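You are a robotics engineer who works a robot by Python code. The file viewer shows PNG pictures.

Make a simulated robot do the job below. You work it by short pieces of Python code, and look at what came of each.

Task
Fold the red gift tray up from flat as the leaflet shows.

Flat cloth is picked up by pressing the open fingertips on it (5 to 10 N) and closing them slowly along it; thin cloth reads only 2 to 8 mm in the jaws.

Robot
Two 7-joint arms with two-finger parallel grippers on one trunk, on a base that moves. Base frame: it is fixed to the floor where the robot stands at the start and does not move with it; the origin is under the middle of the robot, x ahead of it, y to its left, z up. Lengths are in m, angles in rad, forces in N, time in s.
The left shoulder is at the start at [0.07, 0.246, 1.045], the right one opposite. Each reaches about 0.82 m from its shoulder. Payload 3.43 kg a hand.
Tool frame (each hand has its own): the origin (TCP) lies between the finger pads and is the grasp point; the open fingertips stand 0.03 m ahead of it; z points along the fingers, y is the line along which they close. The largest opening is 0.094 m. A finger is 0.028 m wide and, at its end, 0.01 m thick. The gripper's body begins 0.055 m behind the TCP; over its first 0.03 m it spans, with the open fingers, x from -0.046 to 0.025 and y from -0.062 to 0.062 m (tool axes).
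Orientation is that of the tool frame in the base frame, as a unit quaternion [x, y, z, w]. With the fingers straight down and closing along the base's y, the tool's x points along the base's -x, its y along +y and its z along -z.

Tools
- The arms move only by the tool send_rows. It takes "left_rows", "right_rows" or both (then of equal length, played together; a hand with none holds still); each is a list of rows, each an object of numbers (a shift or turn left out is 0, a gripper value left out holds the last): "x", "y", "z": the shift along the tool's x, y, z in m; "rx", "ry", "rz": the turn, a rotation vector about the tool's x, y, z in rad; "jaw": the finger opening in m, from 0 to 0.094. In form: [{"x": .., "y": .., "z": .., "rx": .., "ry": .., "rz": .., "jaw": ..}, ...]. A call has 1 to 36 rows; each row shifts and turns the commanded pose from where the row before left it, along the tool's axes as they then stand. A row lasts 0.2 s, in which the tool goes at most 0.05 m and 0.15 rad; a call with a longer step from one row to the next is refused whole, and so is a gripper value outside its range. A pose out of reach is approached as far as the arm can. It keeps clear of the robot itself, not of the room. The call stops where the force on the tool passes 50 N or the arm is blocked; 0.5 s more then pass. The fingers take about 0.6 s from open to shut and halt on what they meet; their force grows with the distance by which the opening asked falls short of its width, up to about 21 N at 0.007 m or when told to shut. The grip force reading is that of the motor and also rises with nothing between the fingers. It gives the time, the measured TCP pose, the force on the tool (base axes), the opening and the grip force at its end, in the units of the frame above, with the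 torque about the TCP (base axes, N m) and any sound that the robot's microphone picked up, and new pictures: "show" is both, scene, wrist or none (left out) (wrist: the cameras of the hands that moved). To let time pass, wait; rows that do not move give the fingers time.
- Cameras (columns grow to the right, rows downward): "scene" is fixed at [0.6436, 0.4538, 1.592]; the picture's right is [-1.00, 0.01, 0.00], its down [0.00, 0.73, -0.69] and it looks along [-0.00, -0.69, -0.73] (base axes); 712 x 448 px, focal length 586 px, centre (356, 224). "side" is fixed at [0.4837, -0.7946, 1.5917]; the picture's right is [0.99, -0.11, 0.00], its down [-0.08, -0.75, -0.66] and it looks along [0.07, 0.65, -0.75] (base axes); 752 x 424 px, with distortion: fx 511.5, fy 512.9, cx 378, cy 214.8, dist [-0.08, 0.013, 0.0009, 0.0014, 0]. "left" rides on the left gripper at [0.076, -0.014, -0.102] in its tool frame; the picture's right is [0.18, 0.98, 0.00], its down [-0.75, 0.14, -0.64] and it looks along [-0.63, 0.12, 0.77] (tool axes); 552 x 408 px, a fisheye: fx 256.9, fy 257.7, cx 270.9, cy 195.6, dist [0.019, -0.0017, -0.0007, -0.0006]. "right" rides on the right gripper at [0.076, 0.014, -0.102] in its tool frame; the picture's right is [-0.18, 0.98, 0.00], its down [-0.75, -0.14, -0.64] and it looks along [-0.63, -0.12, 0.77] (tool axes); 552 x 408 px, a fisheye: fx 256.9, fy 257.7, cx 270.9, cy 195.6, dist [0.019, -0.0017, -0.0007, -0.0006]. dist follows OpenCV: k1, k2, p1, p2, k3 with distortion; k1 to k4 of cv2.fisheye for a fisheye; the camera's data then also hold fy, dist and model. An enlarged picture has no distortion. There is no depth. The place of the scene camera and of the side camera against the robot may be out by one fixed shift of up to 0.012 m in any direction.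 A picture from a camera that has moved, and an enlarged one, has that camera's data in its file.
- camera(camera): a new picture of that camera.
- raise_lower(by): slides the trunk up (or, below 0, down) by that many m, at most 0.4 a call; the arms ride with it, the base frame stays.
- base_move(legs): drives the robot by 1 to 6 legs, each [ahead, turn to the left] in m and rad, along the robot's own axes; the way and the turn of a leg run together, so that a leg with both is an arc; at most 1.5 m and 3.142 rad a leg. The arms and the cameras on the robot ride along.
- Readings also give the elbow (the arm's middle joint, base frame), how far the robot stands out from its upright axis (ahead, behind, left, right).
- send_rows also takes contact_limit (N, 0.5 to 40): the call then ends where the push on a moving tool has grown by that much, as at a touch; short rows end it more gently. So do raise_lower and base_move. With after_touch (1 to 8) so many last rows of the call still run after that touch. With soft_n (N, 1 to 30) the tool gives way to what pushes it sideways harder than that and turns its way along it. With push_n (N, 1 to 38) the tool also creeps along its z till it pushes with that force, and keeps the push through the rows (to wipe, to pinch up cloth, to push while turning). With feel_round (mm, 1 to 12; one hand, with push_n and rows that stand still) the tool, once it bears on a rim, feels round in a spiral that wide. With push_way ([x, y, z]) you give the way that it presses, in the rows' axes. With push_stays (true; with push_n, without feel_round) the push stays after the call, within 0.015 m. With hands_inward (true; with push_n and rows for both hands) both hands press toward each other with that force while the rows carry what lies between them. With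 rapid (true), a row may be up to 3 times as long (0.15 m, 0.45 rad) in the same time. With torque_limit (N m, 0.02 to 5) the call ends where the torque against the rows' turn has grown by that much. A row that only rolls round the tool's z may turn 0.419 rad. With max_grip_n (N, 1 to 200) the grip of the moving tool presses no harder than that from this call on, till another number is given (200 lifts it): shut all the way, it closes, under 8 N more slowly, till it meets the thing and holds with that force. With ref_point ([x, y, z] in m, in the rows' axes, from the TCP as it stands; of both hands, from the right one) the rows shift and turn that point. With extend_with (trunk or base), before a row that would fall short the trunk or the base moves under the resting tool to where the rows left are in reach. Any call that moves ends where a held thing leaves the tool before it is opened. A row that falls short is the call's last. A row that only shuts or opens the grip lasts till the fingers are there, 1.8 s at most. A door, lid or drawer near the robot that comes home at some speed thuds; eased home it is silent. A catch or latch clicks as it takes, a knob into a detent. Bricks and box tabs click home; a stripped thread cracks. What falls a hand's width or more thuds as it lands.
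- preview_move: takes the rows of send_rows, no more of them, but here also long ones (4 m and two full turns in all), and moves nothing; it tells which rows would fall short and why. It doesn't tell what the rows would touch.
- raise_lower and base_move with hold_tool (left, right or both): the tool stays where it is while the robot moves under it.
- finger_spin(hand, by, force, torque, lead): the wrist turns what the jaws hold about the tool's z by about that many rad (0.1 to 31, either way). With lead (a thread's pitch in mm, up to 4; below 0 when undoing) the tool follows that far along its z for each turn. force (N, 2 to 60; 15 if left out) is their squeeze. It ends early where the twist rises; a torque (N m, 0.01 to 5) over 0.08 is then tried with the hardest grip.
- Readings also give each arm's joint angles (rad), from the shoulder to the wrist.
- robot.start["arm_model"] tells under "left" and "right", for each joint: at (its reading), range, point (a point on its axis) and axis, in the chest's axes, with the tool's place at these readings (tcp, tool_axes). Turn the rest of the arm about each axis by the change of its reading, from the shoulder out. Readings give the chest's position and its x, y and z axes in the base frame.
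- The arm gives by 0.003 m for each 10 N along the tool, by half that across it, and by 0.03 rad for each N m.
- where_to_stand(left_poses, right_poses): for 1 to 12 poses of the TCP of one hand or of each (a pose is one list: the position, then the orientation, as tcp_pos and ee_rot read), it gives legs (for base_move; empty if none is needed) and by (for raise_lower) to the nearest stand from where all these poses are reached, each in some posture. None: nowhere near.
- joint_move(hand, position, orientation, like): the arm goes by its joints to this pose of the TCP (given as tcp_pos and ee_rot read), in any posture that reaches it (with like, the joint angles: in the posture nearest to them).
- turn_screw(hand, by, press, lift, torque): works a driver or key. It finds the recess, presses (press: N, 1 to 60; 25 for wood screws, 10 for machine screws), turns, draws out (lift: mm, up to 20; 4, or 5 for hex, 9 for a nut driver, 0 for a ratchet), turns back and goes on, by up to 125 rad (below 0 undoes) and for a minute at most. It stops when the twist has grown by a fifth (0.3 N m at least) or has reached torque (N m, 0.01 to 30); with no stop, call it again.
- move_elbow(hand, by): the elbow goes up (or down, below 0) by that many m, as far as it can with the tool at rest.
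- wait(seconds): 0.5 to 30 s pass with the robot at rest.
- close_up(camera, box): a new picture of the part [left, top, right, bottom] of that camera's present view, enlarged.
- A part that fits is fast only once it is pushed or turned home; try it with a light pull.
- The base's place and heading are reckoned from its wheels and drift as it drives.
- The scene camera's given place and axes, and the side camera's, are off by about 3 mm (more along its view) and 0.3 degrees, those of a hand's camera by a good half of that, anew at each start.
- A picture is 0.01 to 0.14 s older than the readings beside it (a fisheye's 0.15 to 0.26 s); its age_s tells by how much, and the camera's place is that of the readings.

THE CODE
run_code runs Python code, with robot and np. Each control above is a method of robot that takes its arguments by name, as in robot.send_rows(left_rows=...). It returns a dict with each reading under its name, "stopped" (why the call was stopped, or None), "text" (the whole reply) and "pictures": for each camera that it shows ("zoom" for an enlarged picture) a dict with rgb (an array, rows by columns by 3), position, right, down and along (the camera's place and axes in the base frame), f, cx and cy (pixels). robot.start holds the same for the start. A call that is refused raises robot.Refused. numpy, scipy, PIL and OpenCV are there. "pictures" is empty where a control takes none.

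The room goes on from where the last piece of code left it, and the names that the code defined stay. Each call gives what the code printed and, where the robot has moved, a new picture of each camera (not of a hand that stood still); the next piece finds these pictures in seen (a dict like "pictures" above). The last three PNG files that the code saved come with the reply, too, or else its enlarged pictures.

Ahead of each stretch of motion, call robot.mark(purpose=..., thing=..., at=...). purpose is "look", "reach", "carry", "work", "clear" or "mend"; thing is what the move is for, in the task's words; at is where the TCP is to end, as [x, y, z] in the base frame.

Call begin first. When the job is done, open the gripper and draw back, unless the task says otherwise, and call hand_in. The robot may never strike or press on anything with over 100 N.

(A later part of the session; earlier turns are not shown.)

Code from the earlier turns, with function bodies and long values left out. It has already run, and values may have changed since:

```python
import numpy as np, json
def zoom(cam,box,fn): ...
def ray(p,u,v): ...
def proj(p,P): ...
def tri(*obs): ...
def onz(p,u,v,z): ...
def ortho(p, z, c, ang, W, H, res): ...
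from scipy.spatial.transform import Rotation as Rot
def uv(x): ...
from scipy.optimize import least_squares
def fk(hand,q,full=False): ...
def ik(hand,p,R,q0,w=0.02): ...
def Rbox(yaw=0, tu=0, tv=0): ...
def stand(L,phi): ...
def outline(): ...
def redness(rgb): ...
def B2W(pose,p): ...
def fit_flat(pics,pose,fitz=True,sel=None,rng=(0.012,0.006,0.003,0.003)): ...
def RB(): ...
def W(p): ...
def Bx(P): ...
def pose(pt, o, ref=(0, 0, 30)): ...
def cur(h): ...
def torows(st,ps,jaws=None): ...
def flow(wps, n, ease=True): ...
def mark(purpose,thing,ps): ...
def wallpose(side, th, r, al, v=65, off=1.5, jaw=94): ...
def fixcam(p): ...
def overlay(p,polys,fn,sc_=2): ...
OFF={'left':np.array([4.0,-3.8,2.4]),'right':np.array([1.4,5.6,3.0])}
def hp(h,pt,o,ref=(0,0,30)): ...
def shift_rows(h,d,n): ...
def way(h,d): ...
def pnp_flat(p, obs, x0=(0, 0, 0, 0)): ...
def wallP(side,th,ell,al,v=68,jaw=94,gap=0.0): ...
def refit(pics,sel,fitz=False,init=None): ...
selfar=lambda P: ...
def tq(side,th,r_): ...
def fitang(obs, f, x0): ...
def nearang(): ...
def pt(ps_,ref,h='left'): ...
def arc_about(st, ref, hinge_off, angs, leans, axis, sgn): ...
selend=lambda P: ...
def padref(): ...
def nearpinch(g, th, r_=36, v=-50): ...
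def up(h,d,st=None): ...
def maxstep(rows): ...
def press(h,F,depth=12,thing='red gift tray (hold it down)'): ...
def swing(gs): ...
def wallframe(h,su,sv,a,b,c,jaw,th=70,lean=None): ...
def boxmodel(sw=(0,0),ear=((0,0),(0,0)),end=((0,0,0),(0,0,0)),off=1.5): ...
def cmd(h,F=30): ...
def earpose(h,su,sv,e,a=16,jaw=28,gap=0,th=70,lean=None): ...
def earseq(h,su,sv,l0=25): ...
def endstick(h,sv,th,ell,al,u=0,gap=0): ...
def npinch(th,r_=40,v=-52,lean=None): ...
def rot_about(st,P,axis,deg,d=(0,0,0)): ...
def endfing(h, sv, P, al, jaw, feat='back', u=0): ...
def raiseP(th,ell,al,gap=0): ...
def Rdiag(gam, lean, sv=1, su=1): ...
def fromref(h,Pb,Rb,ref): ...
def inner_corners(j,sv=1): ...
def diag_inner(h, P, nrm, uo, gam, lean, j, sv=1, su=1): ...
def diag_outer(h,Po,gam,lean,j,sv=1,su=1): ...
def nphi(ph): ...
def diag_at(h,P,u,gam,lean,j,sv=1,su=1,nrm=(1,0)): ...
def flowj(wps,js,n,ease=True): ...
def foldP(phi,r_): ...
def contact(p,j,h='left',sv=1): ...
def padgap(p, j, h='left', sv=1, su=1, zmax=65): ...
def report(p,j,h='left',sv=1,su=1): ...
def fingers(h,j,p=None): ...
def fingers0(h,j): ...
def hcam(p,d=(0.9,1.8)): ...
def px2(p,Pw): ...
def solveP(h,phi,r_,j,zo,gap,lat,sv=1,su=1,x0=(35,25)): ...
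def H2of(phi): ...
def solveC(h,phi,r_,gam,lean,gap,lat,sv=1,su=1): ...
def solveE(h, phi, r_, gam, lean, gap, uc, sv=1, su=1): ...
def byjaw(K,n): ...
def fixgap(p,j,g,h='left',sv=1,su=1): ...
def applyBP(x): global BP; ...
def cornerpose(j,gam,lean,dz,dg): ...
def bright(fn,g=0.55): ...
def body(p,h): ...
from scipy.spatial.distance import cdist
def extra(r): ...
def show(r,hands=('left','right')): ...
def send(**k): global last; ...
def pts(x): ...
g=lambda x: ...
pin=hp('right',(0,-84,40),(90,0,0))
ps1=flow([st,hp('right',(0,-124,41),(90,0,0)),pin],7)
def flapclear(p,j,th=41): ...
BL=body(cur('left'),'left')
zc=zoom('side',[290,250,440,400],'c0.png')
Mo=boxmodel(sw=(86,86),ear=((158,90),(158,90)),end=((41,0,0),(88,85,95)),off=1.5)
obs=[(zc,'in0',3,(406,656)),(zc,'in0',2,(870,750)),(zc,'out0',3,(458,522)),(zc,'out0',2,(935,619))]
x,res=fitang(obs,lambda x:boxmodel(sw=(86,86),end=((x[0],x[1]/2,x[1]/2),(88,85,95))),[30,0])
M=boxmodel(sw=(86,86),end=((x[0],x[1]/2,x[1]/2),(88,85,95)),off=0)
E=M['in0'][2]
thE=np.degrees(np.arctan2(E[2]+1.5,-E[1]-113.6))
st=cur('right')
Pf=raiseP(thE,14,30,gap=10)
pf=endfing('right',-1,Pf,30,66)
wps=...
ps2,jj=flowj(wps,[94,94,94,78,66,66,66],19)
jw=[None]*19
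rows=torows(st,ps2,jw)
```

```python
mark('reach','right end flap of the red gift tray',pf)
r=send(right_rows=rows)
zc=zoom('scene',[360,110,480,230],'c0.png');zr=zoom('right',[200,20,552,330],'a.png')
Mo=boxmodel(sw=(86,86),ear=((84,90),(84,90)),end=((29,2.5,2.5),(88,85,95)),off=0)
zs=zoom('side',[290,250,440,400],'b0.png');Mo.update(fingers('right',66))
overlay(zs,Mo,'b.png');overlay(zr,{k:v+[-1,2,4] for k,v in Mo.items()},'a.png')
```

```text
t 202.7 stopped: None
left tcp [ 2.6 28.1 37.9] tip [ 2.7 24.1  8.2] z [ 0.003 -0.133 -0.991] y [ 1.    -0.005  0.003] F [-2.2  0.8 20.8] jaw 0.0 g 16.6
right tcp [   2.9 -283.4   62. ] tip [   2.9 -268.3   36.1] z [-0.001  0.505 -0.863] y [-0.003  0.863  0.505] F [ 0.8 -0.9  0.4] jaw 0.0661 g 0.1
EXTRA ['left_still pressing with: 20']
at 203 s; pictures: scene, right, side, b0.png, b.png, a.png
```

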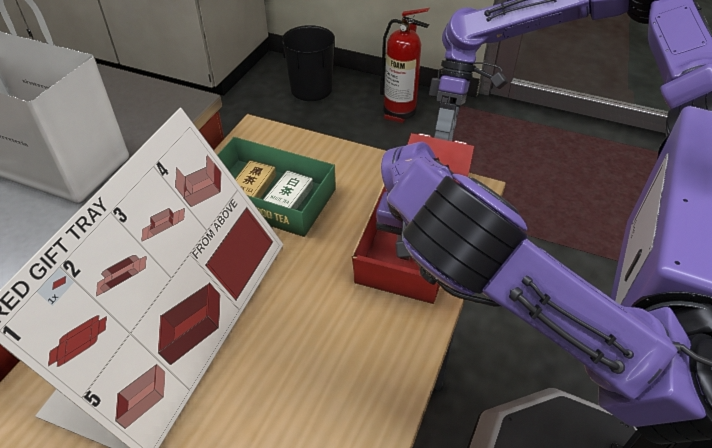

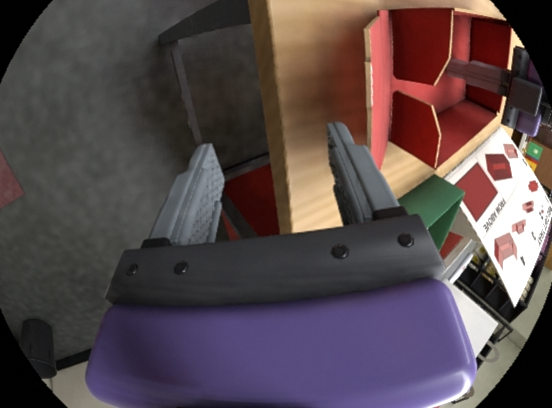

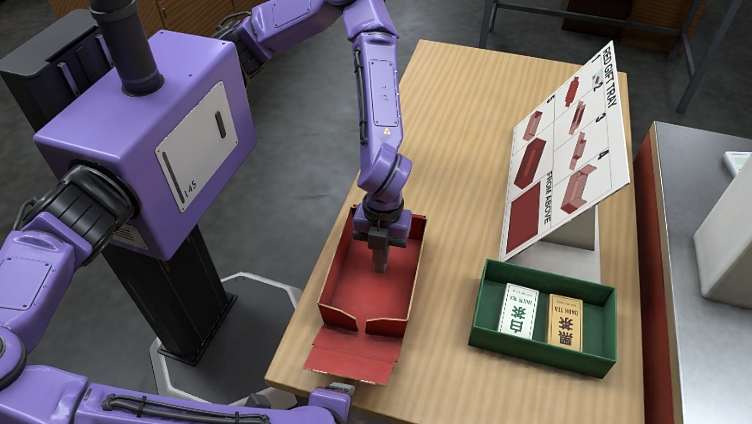

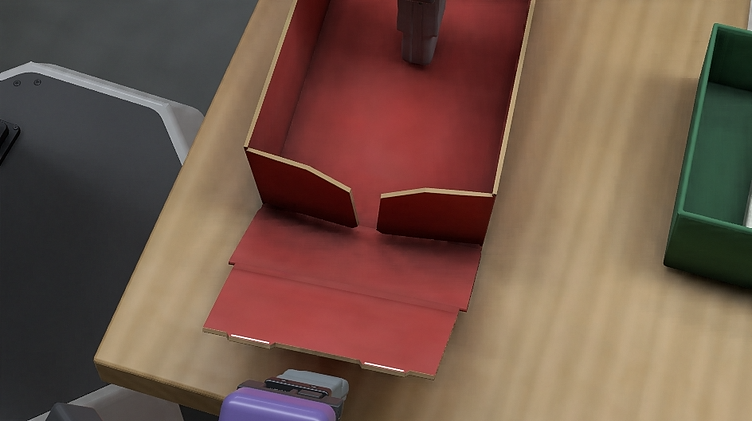

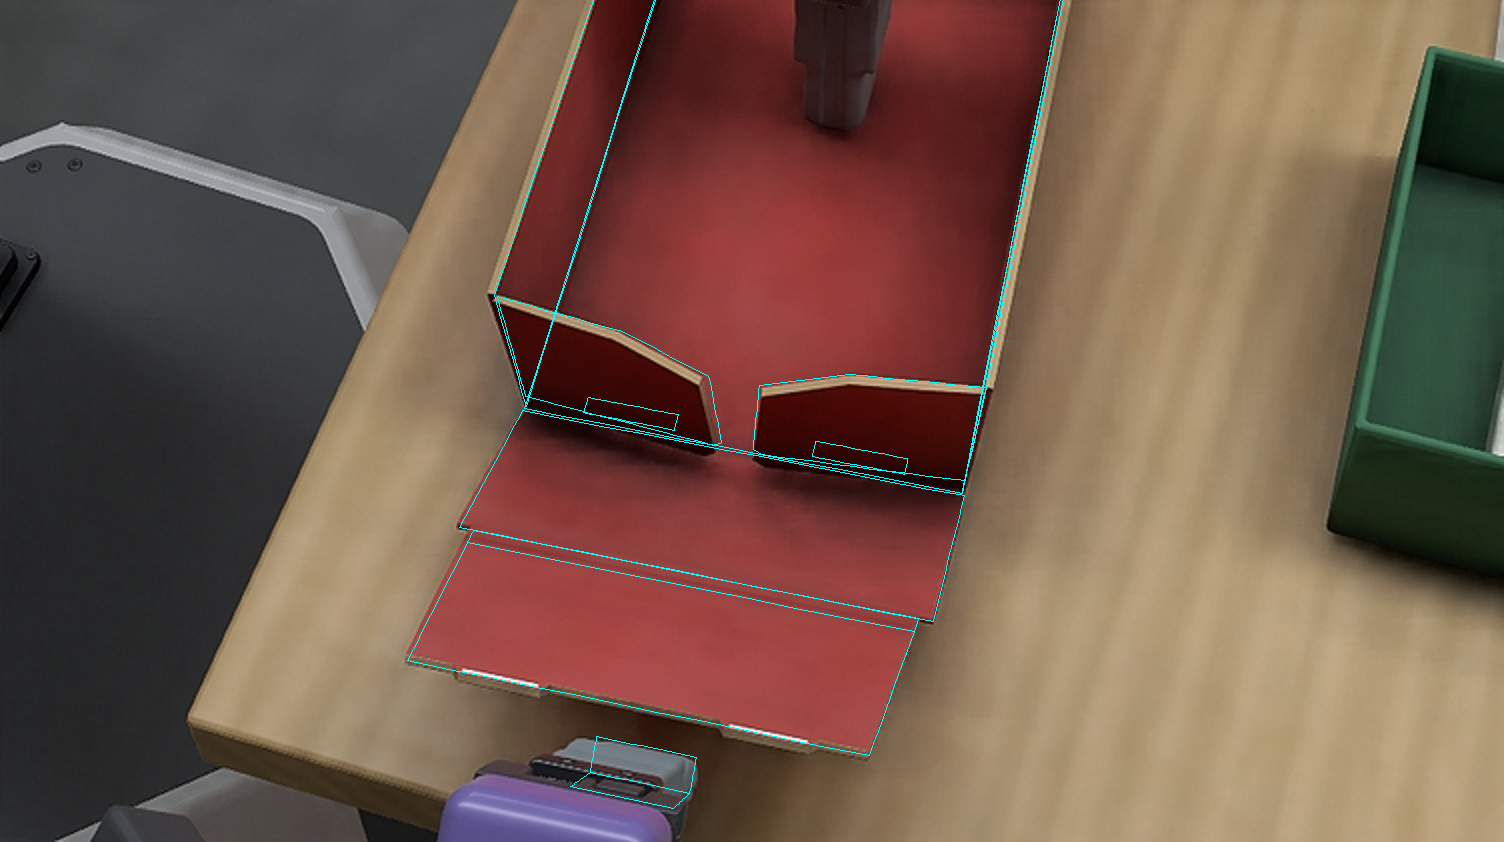

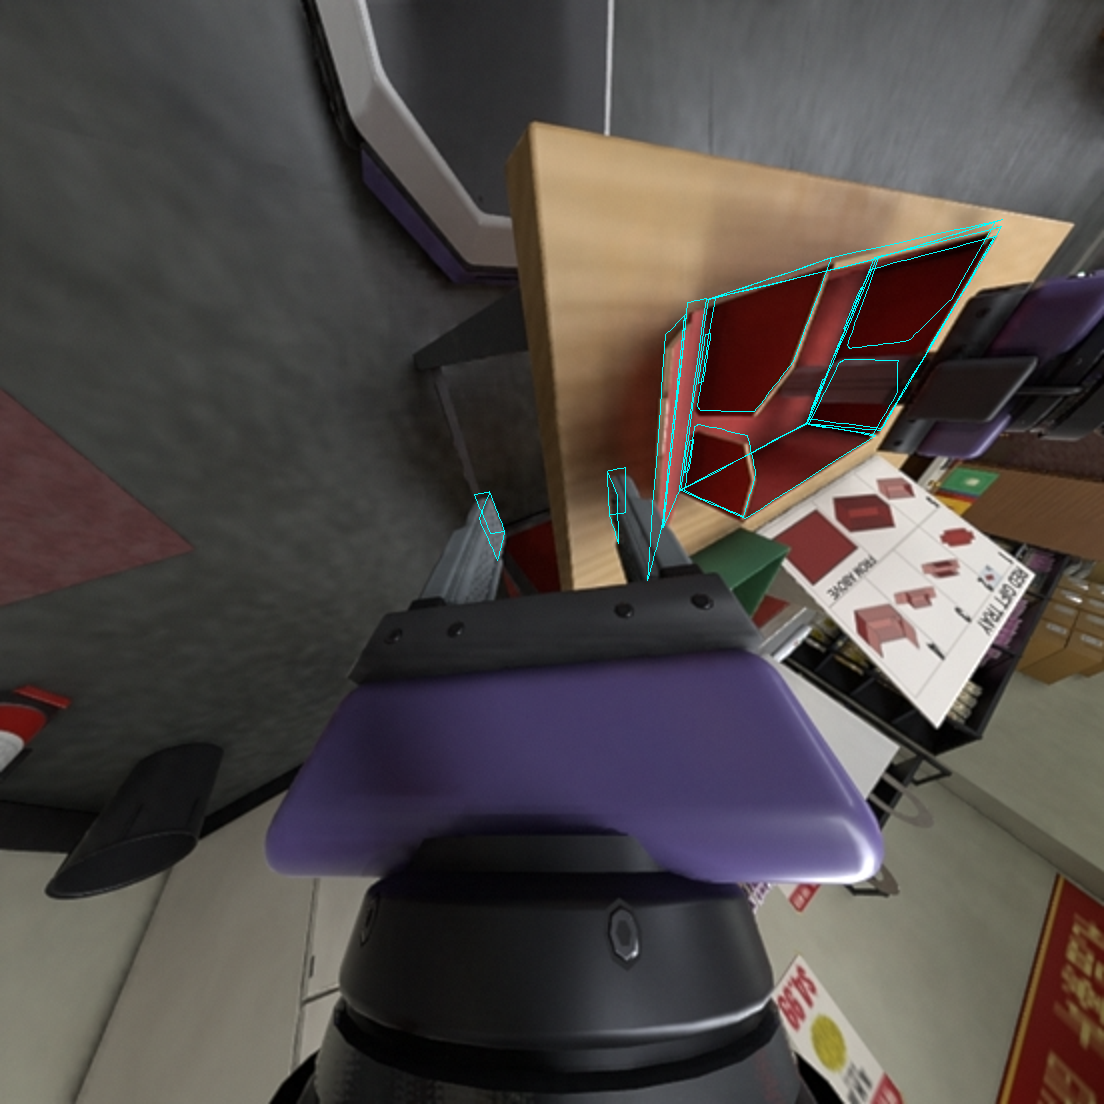

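```python
st=cur('right')
wps=[st]+[endfing('right',-1,raiseP(th,ell,al),al,66) for th,ell,al in((33,14,30),(45,13,29),(58,12,27),(72,11.5,25),(86,11,25))]
wps+=[endfing('right',-1,foldP(ph,53),25,66) for ph in(10,25,40,56)]
ps=flow(wps,22)
for p in ps[10:]: print(report(p,66,'right',-1))
rows=torows(st,ps);print(maxstep(rows));pv=robot.preview_move(right_rows=rows)['text'];print(pv)
if 'every row' in pv:
    mark('work','right end wall of the red gift tray (raise it, start the inner wall over)',ps[-1])
    r=send(right_rows=rows);pR=ps[-1]
    zc=zoom('scene',[360,120,480,240],'c.png');zr=zoom('right',[230,20,450,240],'a.png');bright('a.png',0.7)
```

```text
j 66 outer [  -0. -229.   83.]  phi -44 r 63 at [ -13. -161.  115.] | gap 1000000000.0
j 66 outer [  -0. -218.   87.]  phi -34 r 59 at [ -13. -150.  119.] | gap 1000000000.0
j 66 outer [   0. -206.   91.]  phi -23 r 56 at [  13. -138.  122.] | gap 1000000000.0
j 66 outer [  -0. -194.   93.]  phi -12 r 54 at [  13. -127.  124.] | gap 1000000000.0
j 66 outer [   0. -183.   92.]  phi -0 r 52 at [  13. -115.  124.] | gap 1000000000.0
j 66 outer [   0. -172.   92.]  phi 11 r 53 at [  13. -105.  123.] | gap 1000000000.0
j 66 outer [  -0. -163.   89.]  phi 21 r 52 at [ 13. -95. 121.] | gap 1000000000.0
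j 66 outer [  -0. -154.   86.]  phi 30 r 52 at [ 13. -87. 117.] | gap 1000000000.0
j 66 outer [  -0. -148.   81.]  phi 39 r 52 at [ 13. -80. 113.] | gap 1000000000.0
j 66 outer [  -0. -142.   77.]  phi 46 r 52 at [ 13. -75. 108.] | gap 1000000000.0
j 66 outer [  -0. -139.   73.]  phi 52 r 52 at [ 13. -71. 104.] | gap 1000000000.0
j 66 outer [  -0. -136.   70.]  phi 56 r 52 at [ 13. -68. 101.] | gap 1000000000.0
(np.float64(0.0123), np.float64(0.013))
every row is in reach
t 207.8 stopped: None
left tcp [ 2.6 28.1 37.9] tip [ 2.7 24.1  8.2] z [ 0.003 -0.133 -0.991] y [ 1.    -0.005  0.003] F [-2.2  2.  19.9] jaw 0.0 g 16.3
right tcp [   0.9 -116.7  116.1] tip [   0.9 -104.    88.9] z [ 0.001  0.423 -0.906] y [0.001 0.906 0.423] F [ 2.2 -0.8  1.2] jaw 0.066 g 0.0
EXTRA ['left_still pressing with: 20']
at 208 s; pictures: scene, right, side, c.png, a.png
```

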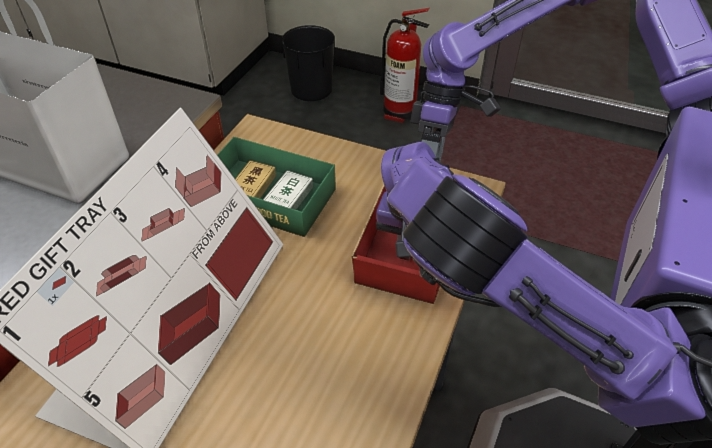

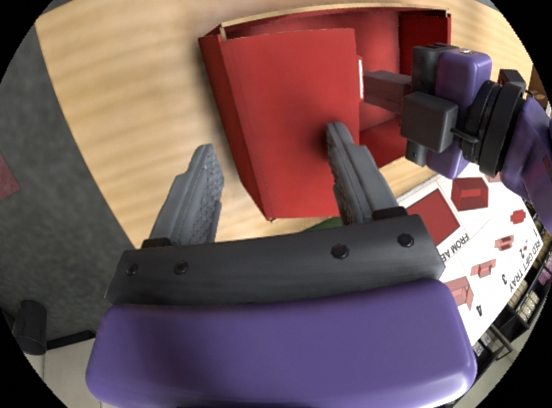

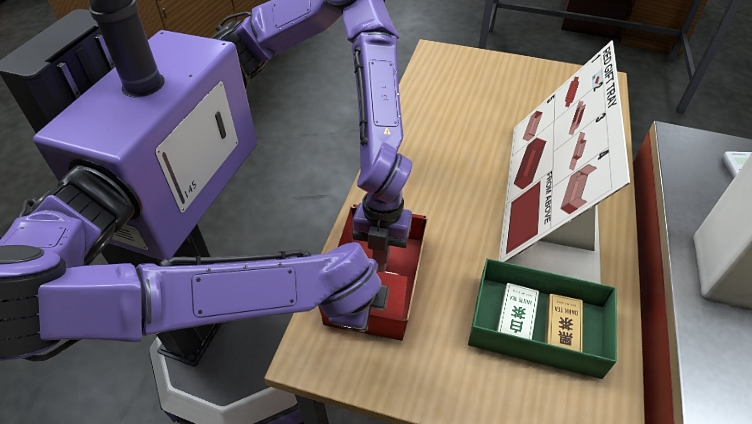

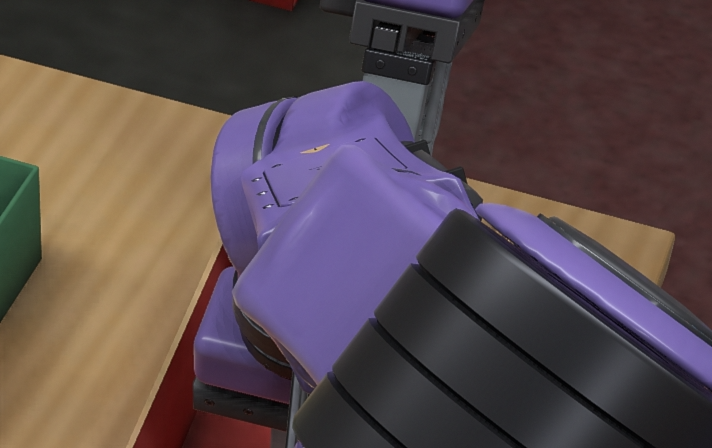

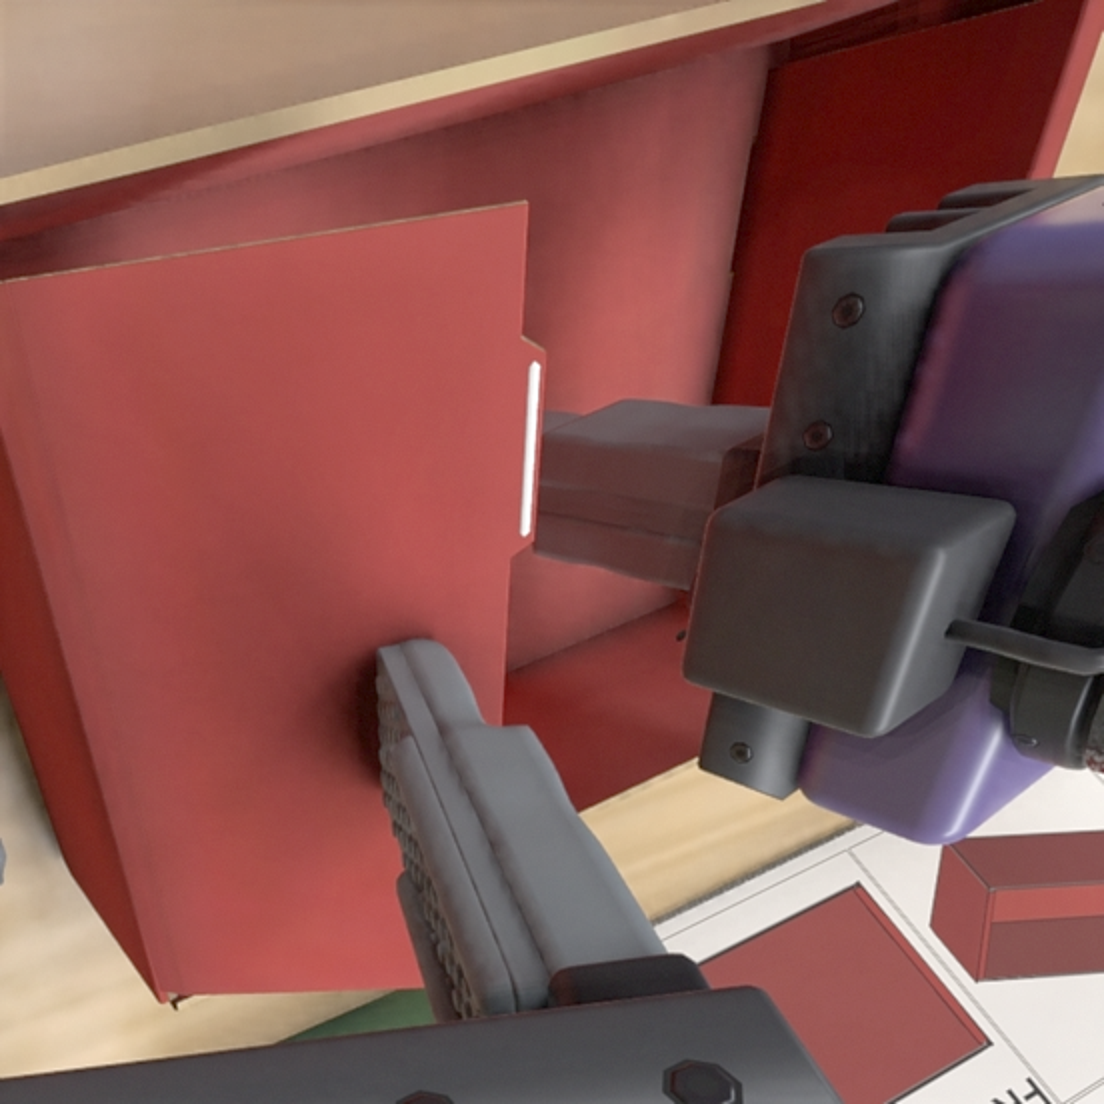

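```python
za=zoom('right',[185,5,275,95],'a.png');bright('a.png',0.7)
zb=zoom('right',[180,110,340,240],'b.png');bright('b.png',0.7)
zs=zoom('side',[310,255,425,350],'c.png');bright('c.png',0.7)
```

```text
at 208 s; pictures: a.png, b.png, c.png
```

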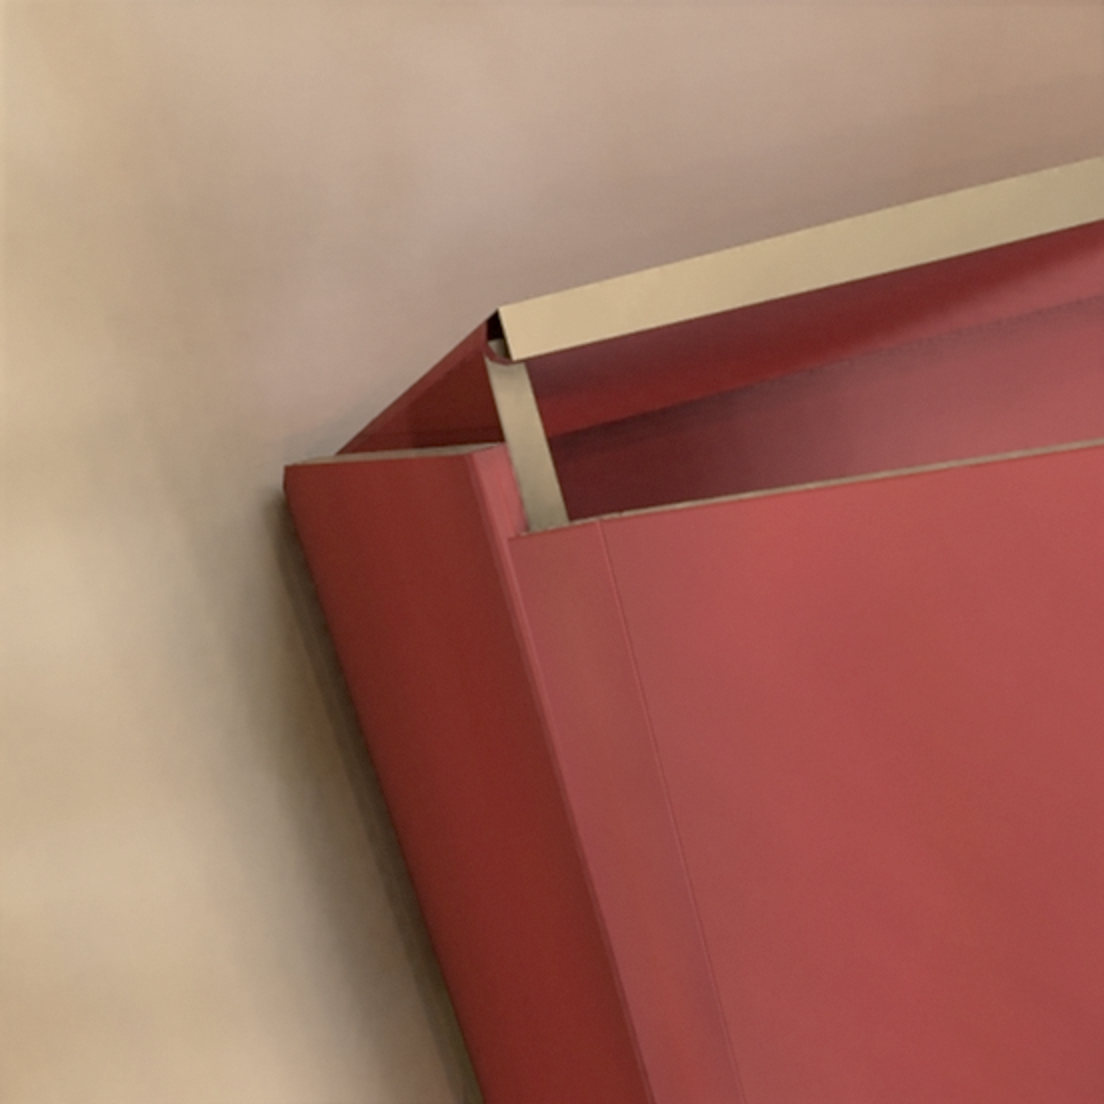

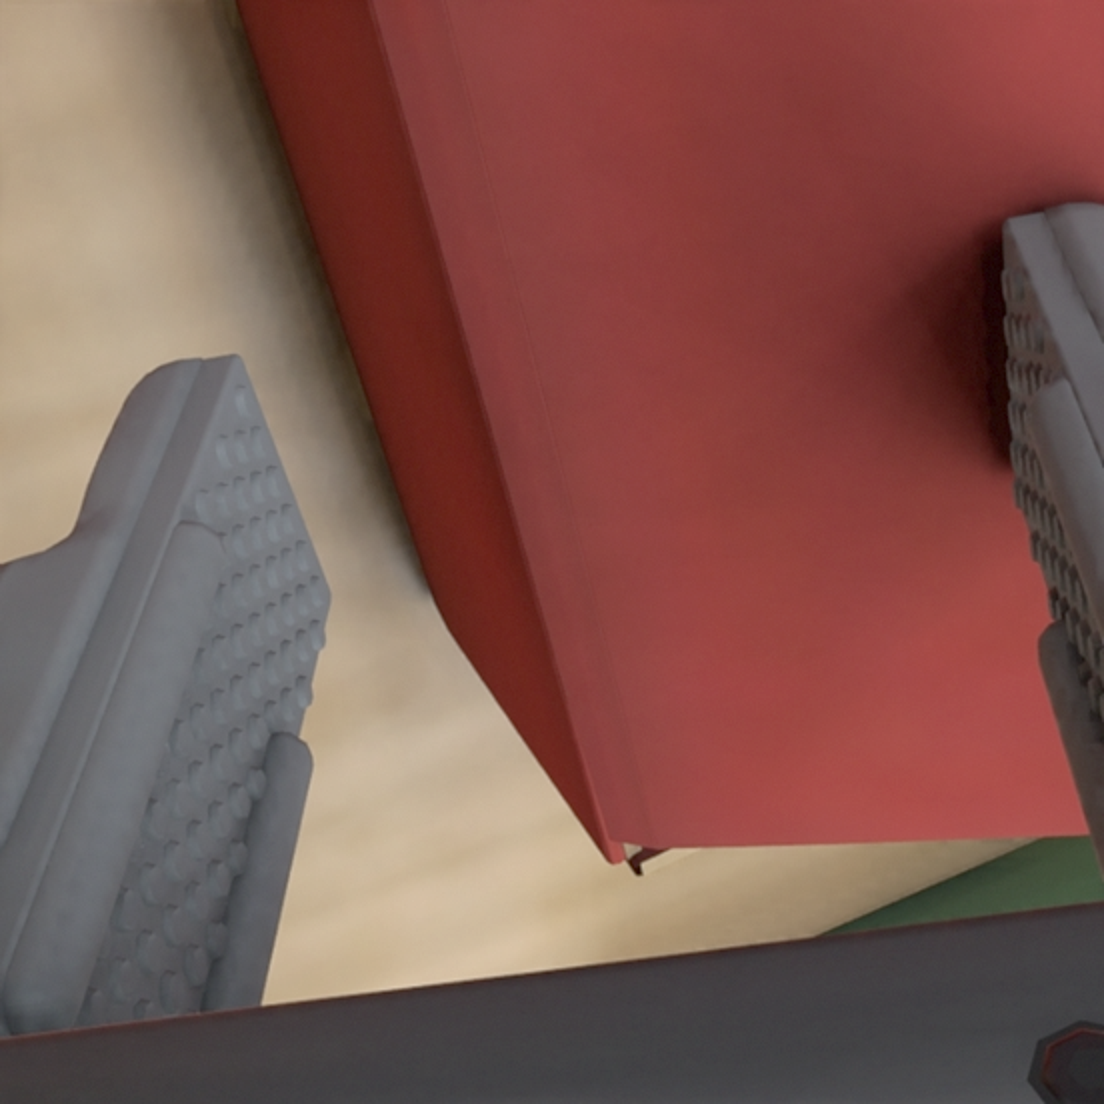

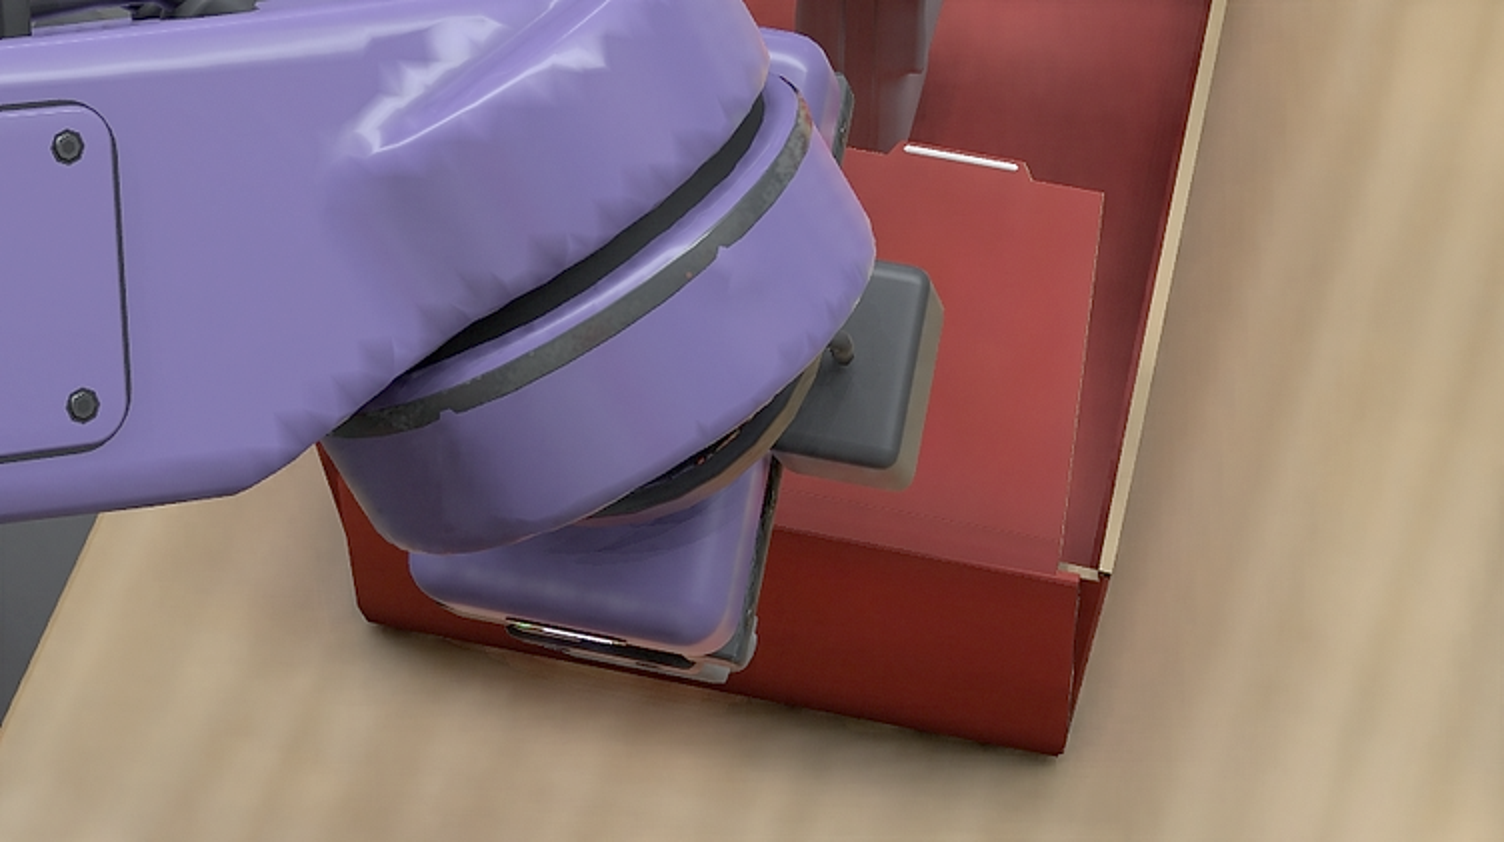

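```python
c=cur('right');robot_left_axes=(np.array(seen['right']['right']),np.array(seen['right']['down']))
FP=[((13.5,-33,29.7),(238,355)),((-13.5,-33,29.7),(331,598)),((13.5,33,29.7),(1003,222))]
sf=least_squares(lambda d:np.concatenate([px2(hcam(zb,d),c[0]+c[1]@np.array(ref)/1000)-px for ref,px in FP]),[0,0]);print(sf.x.round(1),sf.fun.round(0));dR=sf.x
def pts(x):
    th,g1,g2,nw,fw=x[4:9]
    a=dict(sw=(nw,fw),end=((th,g1,g2),(88,85,95)));Mo=boxmodel(off=-1.3,**a);Mi=boxmodel(off=1.3,**a)
    Q=Rot.from_rotvec([0,0,np.radians(x[3])]).as_matrix();C=np.array([0,-115,0.])
    f=lambda P:W(Q@(np.array(P,float)-C)+C+x[:3])
    return [(za,f(Mo['out0'][0]),(285,467)),(za,f(Mo['out0'][3]),(470,452)),(za,f(Mo['rim0'][0]),(508,540)),(za,f(Mo['rim0'][3]),(602,519)),(za,f(Mo['sw0'][1]+[0,1.4,0]),(498,307)),(za,f(Mi['sw0'][1]+[0,1.4,0]),(513,360)),
      (zb,f(Mo['out0'][1]),(440,615)),(zb,f(Mo['out0'][2]),(612,862)),(zb,f(Mo['sw1'][1]+[0,1.4,0]),(640,874)),(zr,f(Mo['in0'][3]),(527,203)),(zr,f((-69,107,0)),(769,60))]
g=lambda x:np.concatenate([px2(hcam(p,dR),P)-px for p,P,px in pts(x)])
s=least_squares(g,[0,2,5,0,90,45,10,85,85],loss='soft_l1',f_scale=5);print(s.x.round(1));print(s.fun.round(0).reshape(-1,2).T)
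Mo=boxmodel(end=(tuple(s.x[4:7]),(88,85,95)),off=-1.3)
for y in(33,38,42.5):
    P=Bx(c[0]+c[1]@np.array([0,y,30])/1000)-s.x[:3];d=(Mo['in0'][3]-Mo['in0'][0])[1:];d/=np.linalg.norm(d);w=(P-Mo['in0'][0])[1:];print(y,'r',(w@d).round(1),'n',(w@[-d[1],d[0]]).round(1))
```

```text
[-0.2  0.6] [ 2. -0.  2. -0. -4.  1.]
[ 1.2  2.2  2.1 -0.4 90.2 41.8 18.8 85.  85.4]
[[ -5.   3.  -2.   2.   1.   2.  -5.  -5.  -1.   1.   0.]
 [ -2.   1.   0.   7.  -2.   1.  -5.   1.   0.  -3. -13.]]
33 r 43.5 n 10.0
38 r 48.5 n 9.7
42.5 r 53.0 n 9.3
at 208 s; pictures: none, as the robot has not moved
```

```python
OFF['right']=np.array([1,2.2,4.5])
def solveF(phi,r_,lean,j,uc=-12):
    mk=lambda x:fromref('right',(uc,-x[0],x[1]),Rdiag(90,lean,-1,1),(0,j/2,30))
    s=least_squares(lambda x:np.array(contact(mk(x),j,'right',-1)[:2])-[phi,r_],[113.6+foldP(phi,r_)[0],foldP(phi,r_)[1]]);return mk(s.x)
print(report(pR,66,'right',-1))
A=flow([pR,solveF(70,45,25,66,0),solveF(84,46,24,66,0)],7,ease=False)
K=[(A[-1],66),(solveF(94,47,22,61,0),61)]+[solveE('right',ph,r_,90,ln,gp,0,-1,1) for ph,r_,ln,gp in((106,47.5,19,1.8),(120,48,15,1.2),(134,48.5,10,1),(147,49,5,0.8),(158,50,1,0.6),(168,50.5,-2,0.5),(180,50,-3,0.3))]
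for p,j in K: print(report(p,j,'right',-1))
B,jj=byjaw(K,16)
print()
for p,j in zip(A+B,[66]*7+list(jj)): print(report(p,j,'right',-1),(cdist(body(p,'right'),BL).min()*1000).round(0))
jc=jj-np.interp(jj,[12,20,26,66],[5,3,1.2,0.6])
rows=torows(pR,A+B+[B[-1]]*3,[None]*8+list(jc/1000)+[0.002,None]);print(jc.round(1),maxstep(rows));print(robot.preview_move(right_rows=rows)['text'])
```

```text
j 66 outer [  -1. -136.   70.]  phi 55 r 52 at [ 12. -69. 102.] | gap 1000000000.0
j 66 outer [   0. -124.   49.]  phi 84 r 46 at [ 13. -64.  76.] | gap 8.9
j 61 outer [  -0. -118.   45.]  phi 94 r 47 at [ 13. -62.  68.] | gap 3.4
j 58 outer [   0. -117.   39.]  phi 106 r 47 at [ 13. -62.  57.] | gap 1.8
j 52 outer [  -0. -116.   32.]  phi 120 r 48 at [ 13. -66.  46.] | gap 1.2
j 45 outer [  -0. -116.   27.]  phi 134 r 48 at [-13. -72.  35.] | gap 1.0
j 37 outer [  -0. -116.   24.]  phi 147 r 49 at [-13. -79.  27.] | gap 0.8
j 29 outer [   0. -116.   20.]  phi 158 r 50 at [ 13. -87.  21.] | gap 0.6
j 22 outer [   0. -117.   18.]  phi 168 r 51 at [-13. -95.  17.] | gap 0.5
j 12 outer [   0. -118.   16.]  phi 180 r 50 at [  13. -105.   15.] | gap 0.3

j 66 outer [  -1. -134.   68.]  phi 59 r 53 at [ 12. -66.  99.] | gap 1000000000.0 83.0
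j 66 outer [  -0. -132.   65.]  phi 63 r 53 at [ 13. -64.  96.] | gap 16.4 80.0
j 66 outer [  -0. -130.   62.]  phi 66 r 45 at [ 13. -70.  90.] | gap 14.4 78.0
j 66 outer [   0. -128.   59.]  phi 71 r 45 at [ 13. -68.  87.] | gap 12.6 76.0
j 66 outer [   0. -126.   56.]  phi 75 r 45 at [ 13. -66.  83.] | gap 11.2 74.0
j 66 outer [   0. -125.   53.]  phi 80 r 46 at [ 13. -65.  80.] | gap 10.0 72.0
j 66 outer [   0. -124.   49.]  phi 84 r 46 at [ 13. -64.  76.] | gap 8.9 69.0
j 63 outer [  -0. -120.   47.]  phi 90 r 47 at [ 13. -62.  71.] | gap 5.0 63.0
j 59 outer [   0. -117.   42.]  phi 100 r 47 at [ 13. -62.  63.] | gap 2.4 57.0
j 56 outer [  -0. -117.   36.]  phi 111 r 48 at [-13. -63.  53.] | gap 1.5 52.0
j 53 outer [   0. -116.   32.]  phi 120 r 48 at [ 13. -66.  46.] | gap 1.2 47.0
j 49 outer [  -0. -116.   30.]  phi 127 r 48 at [ 13. -68.  41.] | gap 1.1 43.0
j 46 outer [  -0. -116.   28.]  phi 133 r 48 at [ 13. -71.  36.] | gap 1.0 40.0
j 43 outer [  -0. -116.   26.]  phi 138 r 49 at [-13. -74.  32.] | gap 0.9 38.0
j 39 outer [   0. -116.   25.]  phi 143 r 49 at [ 13. -77.  29.] | gap 0.8 35.0
j 36 outer [  -0. -116.   23.]  phi 148 r 49 at [-13. -80.  26.] | gap 0.7 33.0
j 33 outer [  -0. -116.   22.]  phi 153 r 50 at [ 13. -83.  23.] | gap 0.6 32.0
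j 29 outer [   0. -116.   20.]  phi 157 r 50 at [ 13. -87.  21.] | gap 0.6 31.0
j 26 outer [  -0. -116.   19.]  phi 162 r 50 at [ 13. -90.  19.] | gap 0.8 30.0
j 22 outer [   0. -117.   18.]  phi 168 r 51 at [-13. -95.  17.] | gap 0.5 29.0
j 19 outer [   0. -117.   17.]  phi 172 r 50 at [ 13. -98.  16.] | gap 0.4 30.0
j 16 outer [  -0. -118.   16.]  phi 176 r 50 at [  13. -102.   16.] | gap 0.3 32.0
j 12 outer [   0. -118.   16.]  phi 180 r 50 at [  13. -105.   15.] | gap 0.3 33.0
[62.  58.6 55.2 51.8 48.4 45.  41.6 38.2 34.8 31.4 28.  24.6 20.2 15.9 11.7  7.6] (np.float64(0.0072), np.float64(0.049))
every row is in reach
at 208 s; pictures: scene, side
```

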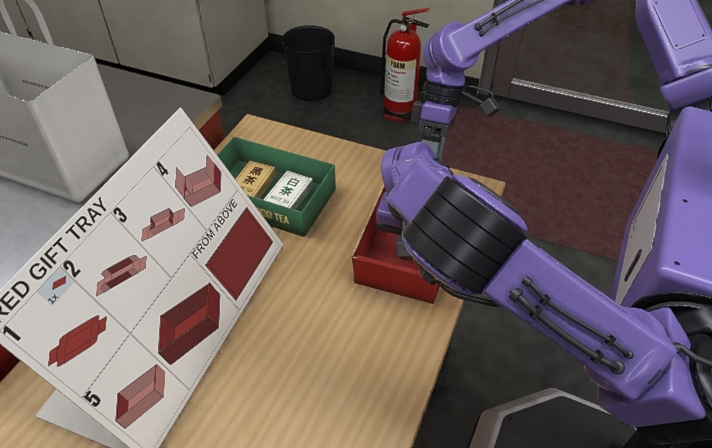

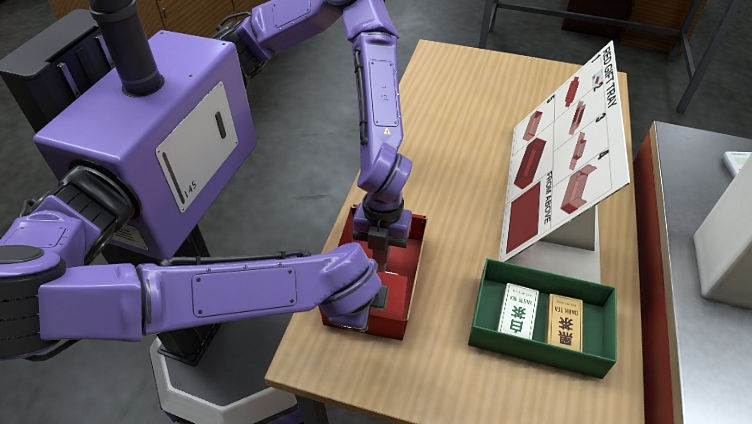

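```python
stL=cmd('left',20);res=[]
for du in (0,-20):
  BRf=body(up('right',(du,0,0),B[-1]),'right');res=[]
  for yaw in (-60,-90,-120):
    for tu in (10,20,28):
      for tv in (15,25,32):
        o=(yaw,tu,tv);p=hp('left',(52,-107,69),o,(0,0,30))
        res.append((round(cdist(body(p,'left'),BRf).min()*1000),o,p))
  res.sort(key=lambda a:-a[0])
  for d,o,p in res[:9]:
    pv=robot.preview_move(left_rows=torows(stL,[up('left',(0,0,80)),up('left',(0,0,12),p),up('left',(0,0,-12),p)]))['text']
    print(du,d,o,pv[:140].replace('\n',' '))
```

```text
0 7 (-90, 20, 32) every row is in reach
0 7 (-90, 28, 15) left hand would fall short: row 2, 3 (row 2: the arm is stretched; short by 0.005 m and 0.017 rad; no clear posture reaches the last pose fr
0 7 (-90, 28, 25) every row is in reach
0 6 (-60, 10, 25) every row is in reach
0 6 (-90, 20, 15) every row is in reach
0 6 (-90, 20, 25) every row is in reach
0 6 (-90, 28, 32) every row is in reach
0 6 (-120, 10, 25) every row is in reach
0 5 (-60, 20, 15) every row is in reach
-20 15 (-60, 28, 25) every row is in reach
-20 14 (-60, 28, 15) left hand would fall short: row 2, 3 (row 2: joint 2 at its end (1 is at the shoulder); short by 0.004 m and 0.017 rad; no clear posture rea
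-20 13 (-60, 28, 32) every row is in reach
-20 12 (-90, 28, 15) left hand would fall short: row 2, 3 (row 2: the arm is stretched; short by 0.005 m and 0.017 rad; no clear posture reaches the last pose fr
-20 12 (-120, 28, 15) left hand would fall short: row 2, 3 (row 2: joint 2 at its end (1 is at the shoulder); short by 0.004 m and 0.017 rad; no clear posture rea
-20 11 (-90, 28, 32) every row is in reach
-20 10 (-90, 28, 25) every row is in reach
-20 8 (-60, 20, 32) every row is in reach
-20 8 (-90, 20, 25) every row is in reach
at 208 s; pictures: scene, side
```

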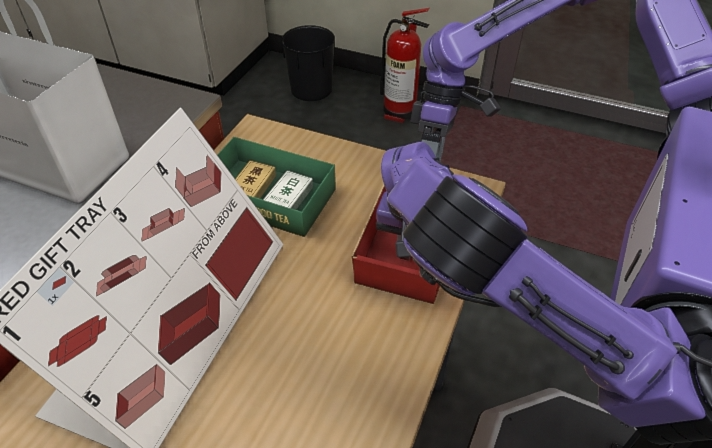

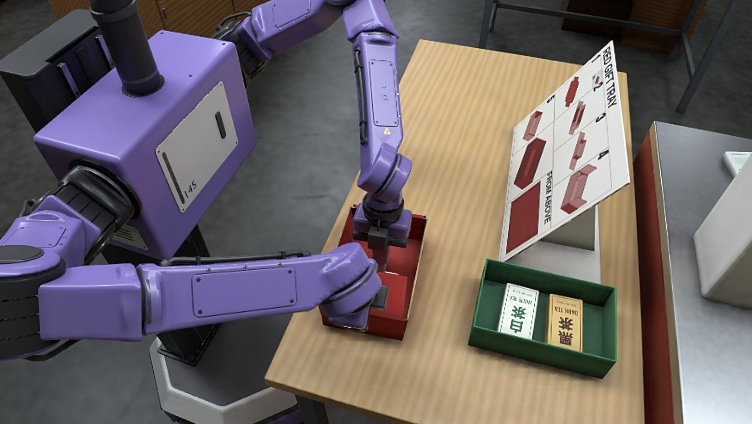

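```python
DU=-42
A=flow([pR,solveF(62,45,25,66,-22),solveF(72,45,25,66,-39),solveF(84,46,24,66,DU)],12,ease=False)
B2=[up('right',(DU,0,0),p) for p in B]
for p in A: print(report(p,66,'right',-1))
rows=torows(pR,A+B2+[B2[-1]]*3,[None]*13+list(jc/1000)+[0.002,None]);print(len(rows),maxstep(rows));print(robot.preview_move(right_rows=rows)['text'])
def body2(p,h):
    P=[(x,y,z) for x in np.linspace(-28,28,8) for y in np.linspace(-62,62,17) for z in np.arange(-55,-146,-9)]
    P+=[(x,y,z) for x in np.linspace(-50,-28,4) for y in np.linspace(-24,24,7) for z in np.arange(-55,-115,-9)]
    P+=[(x,y,z) for x in np.linspace(-14,14,5) for y in np.linspace(-20,20,5) for z in np.arange(30,-55,-9)]
    cy=-14 if h=='left' else 14
    P+=[(76+a,cy+b,-102+c) for a in(-18,0,18) for b in(-18,0,18) for c in(-35,-12,10)]
    P+=[(50*np.cos(t),50*np.sin(t),z) for t in np.linspace(0,6.28,30) for z in np.arange(-150,-300,-12)]
    return p[0]+np.array(P)@p[1].T/1000
BRf=body2(B2[-1],'right')
for o in [(-90,15,25),(-90,20,20),(-90,20,25),(-75,20,25),(-90,25,25),(-60,20,25)]:
    p=hp('left',(50,-107,69),o,(0,0,30))
    pv=robot.preview_move(left_rows=torows(stL,[up('left',(0,0,80)),up('left',(0,0,12),p),up('left',(0,0,-12),p)]))['text']
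    print(o,round(cdist(body2(p,'left'),BRf).min()*1000),pv[:100])
print('fold vs left now',min(cdist(body2(p,'right'),body2(cur('left'),'left')).min() for p in B2[8::2])*1000)
```

```text
j 66 outer [  -5. -137.   68.]  phi 56 r 50 at [  8. -70. 100.] | gap 1000000000.0
j 66 outer [ -10. -138.   66.]  phi 58 r 48 at [  3. -71.  98.] | gap 1000000000.0
j 66 outer [ -14. -139.   64.]  phi 59 r 47 at [-27. -71.  96.] | gap 23.6
j 66 outer [ -18. -139.   63.]  phi 60 r 46 at [ -5. -71.  94.] | gap 23.8
j 66 outer [ -22. -139.   62.]  phi 62 r 45 at [ -9. -71.  93.] | gap 23.7
j 66 outer [ -25. -138.   61.]  phi 63 r 45 at [-12. -70.  92.] | gap 22.8
j 66 outer [ -30. -135.   60.]  phi 65 r 39 at [-43. -76.  88.] | gap 20.4
j 66 outer [ -34. -132.   60.]  phi 68 r 41 at [-47. -73.  87.] | gap 17.2
j 66 outer [ -37. -129.   59.]  phi 70 r 44 at [-24. -69.  87.] | gap 14.1
j 66 outer [ -39. -127.   57.]  phi 73 r 45 at [-26. -67.  85.] | gap 11.8
j 66 outer [ -41. -125.   54.]  phi 78 r 46 at [-28. -65.  81.] | gap 10.2
j 66 outer [ -42. -124.   49.]  phi 84 r 46 at [-29. -64.  76.] | gap 8.9
31 (np.float64(0.0072), np.float64(0.049))
every row is in reach
(-90, 15, 25) 10 every row is in reach
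(-90, 20, 20) 16 every row is in reach
(-90, 20, 25) 16 every row is in reach
(-75, 20, 25) 16 every row is in reach
(-90, 25, 25) 24 every row is in reach
(-60, 20, 25) 15 every row is in reach
fold vs left now 25.485400250466267
at 208 s; pictures: scene, side
```

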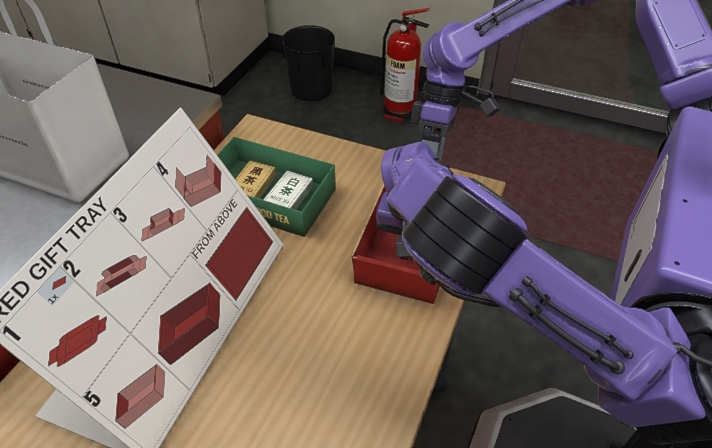

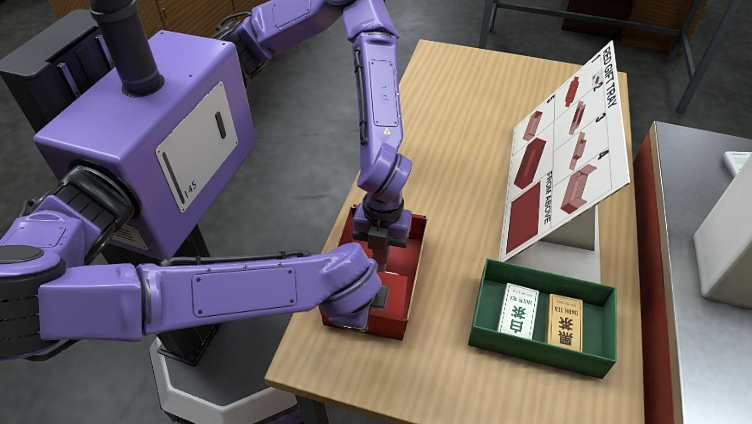

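```python
A=flow([pR,solveF(62,52.5,25,66,-22),solveF(72,45,25,66,-39),solveF(84,46,24,66,DU)],12,ease=False)
for p in A[::2]: print(report(p,66,'right',-1))
rows=torows(pR,A+B2[:4],[None]*13+list(jc[:3]/1000));print(maxstep(rows))
mark('work','right inner wall of the red gift tray (fold it over the ears)',B2[3])
r=send(right_rows=rows,contact_limit=13)
print(report(cur('right'),r['right_grip_width']*1000,'right',-1))
za=zoom('right',[170,0,390,220],'a.png');bright('a.png',0.7)
zs=zoom('side',[310,255,425,350],'c.png');bright('c.png',0.7)
```

```text
j 66 outer [  -5. -135.   70.]  phi 56 r 52 at [  8. -68. 101.] | gap 1000000000.0
j 66 outer [ -13. -134.   68.]  phi 59 r 52 at [ -0. -67.  99.] | gap 1000000000.0
j 66 outer [ -21. -132.   65.]  phi 62 r 52 at [ -8. -65.  97.] | gap 1000000000.0
j 66 outer [ -30. -131.   63.]  phi 65 r 44 at [-17. -71.  91.] | gap 15.4
j 66 outer [ -38. -128.   59.]  phi 70 r 45 at [-25. -68.  87.] | gap 13.2
j 66 outer [ -41. -125.   54.]  phi 78 r 45 at [-28. -65.  81.] | gap 10.4
(np.float64(0.0072), np.float64(0.049))
t 211.8 stopped: None
left tcp [ 2.6 28.1 37.9] tip [ 2.7 24.1  8.2] z [ 0.002 -0.132 -0.991] y [ 1.    -0.008  0.003] F [-1.1  0.7 19.9] jaw 0.0 g 16.4
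right tcp [-39.4 -96.2  72.7] tip [-39.3 -88.4  43.7] z [ 0.004  0.262 -0.965] y [0.002 0.965 0.262] F [0.  0.2 2.2] jaw 0.0557 g 0.4
EXTRA ['left_still pressing with: 20']
j 56 outer [ -40. -117.   32.]  phi 118 r 50 at [-53. -64.  46.] | gap 2.3
at 212 s; pictures: scene, right, side, a.png, c.png
```

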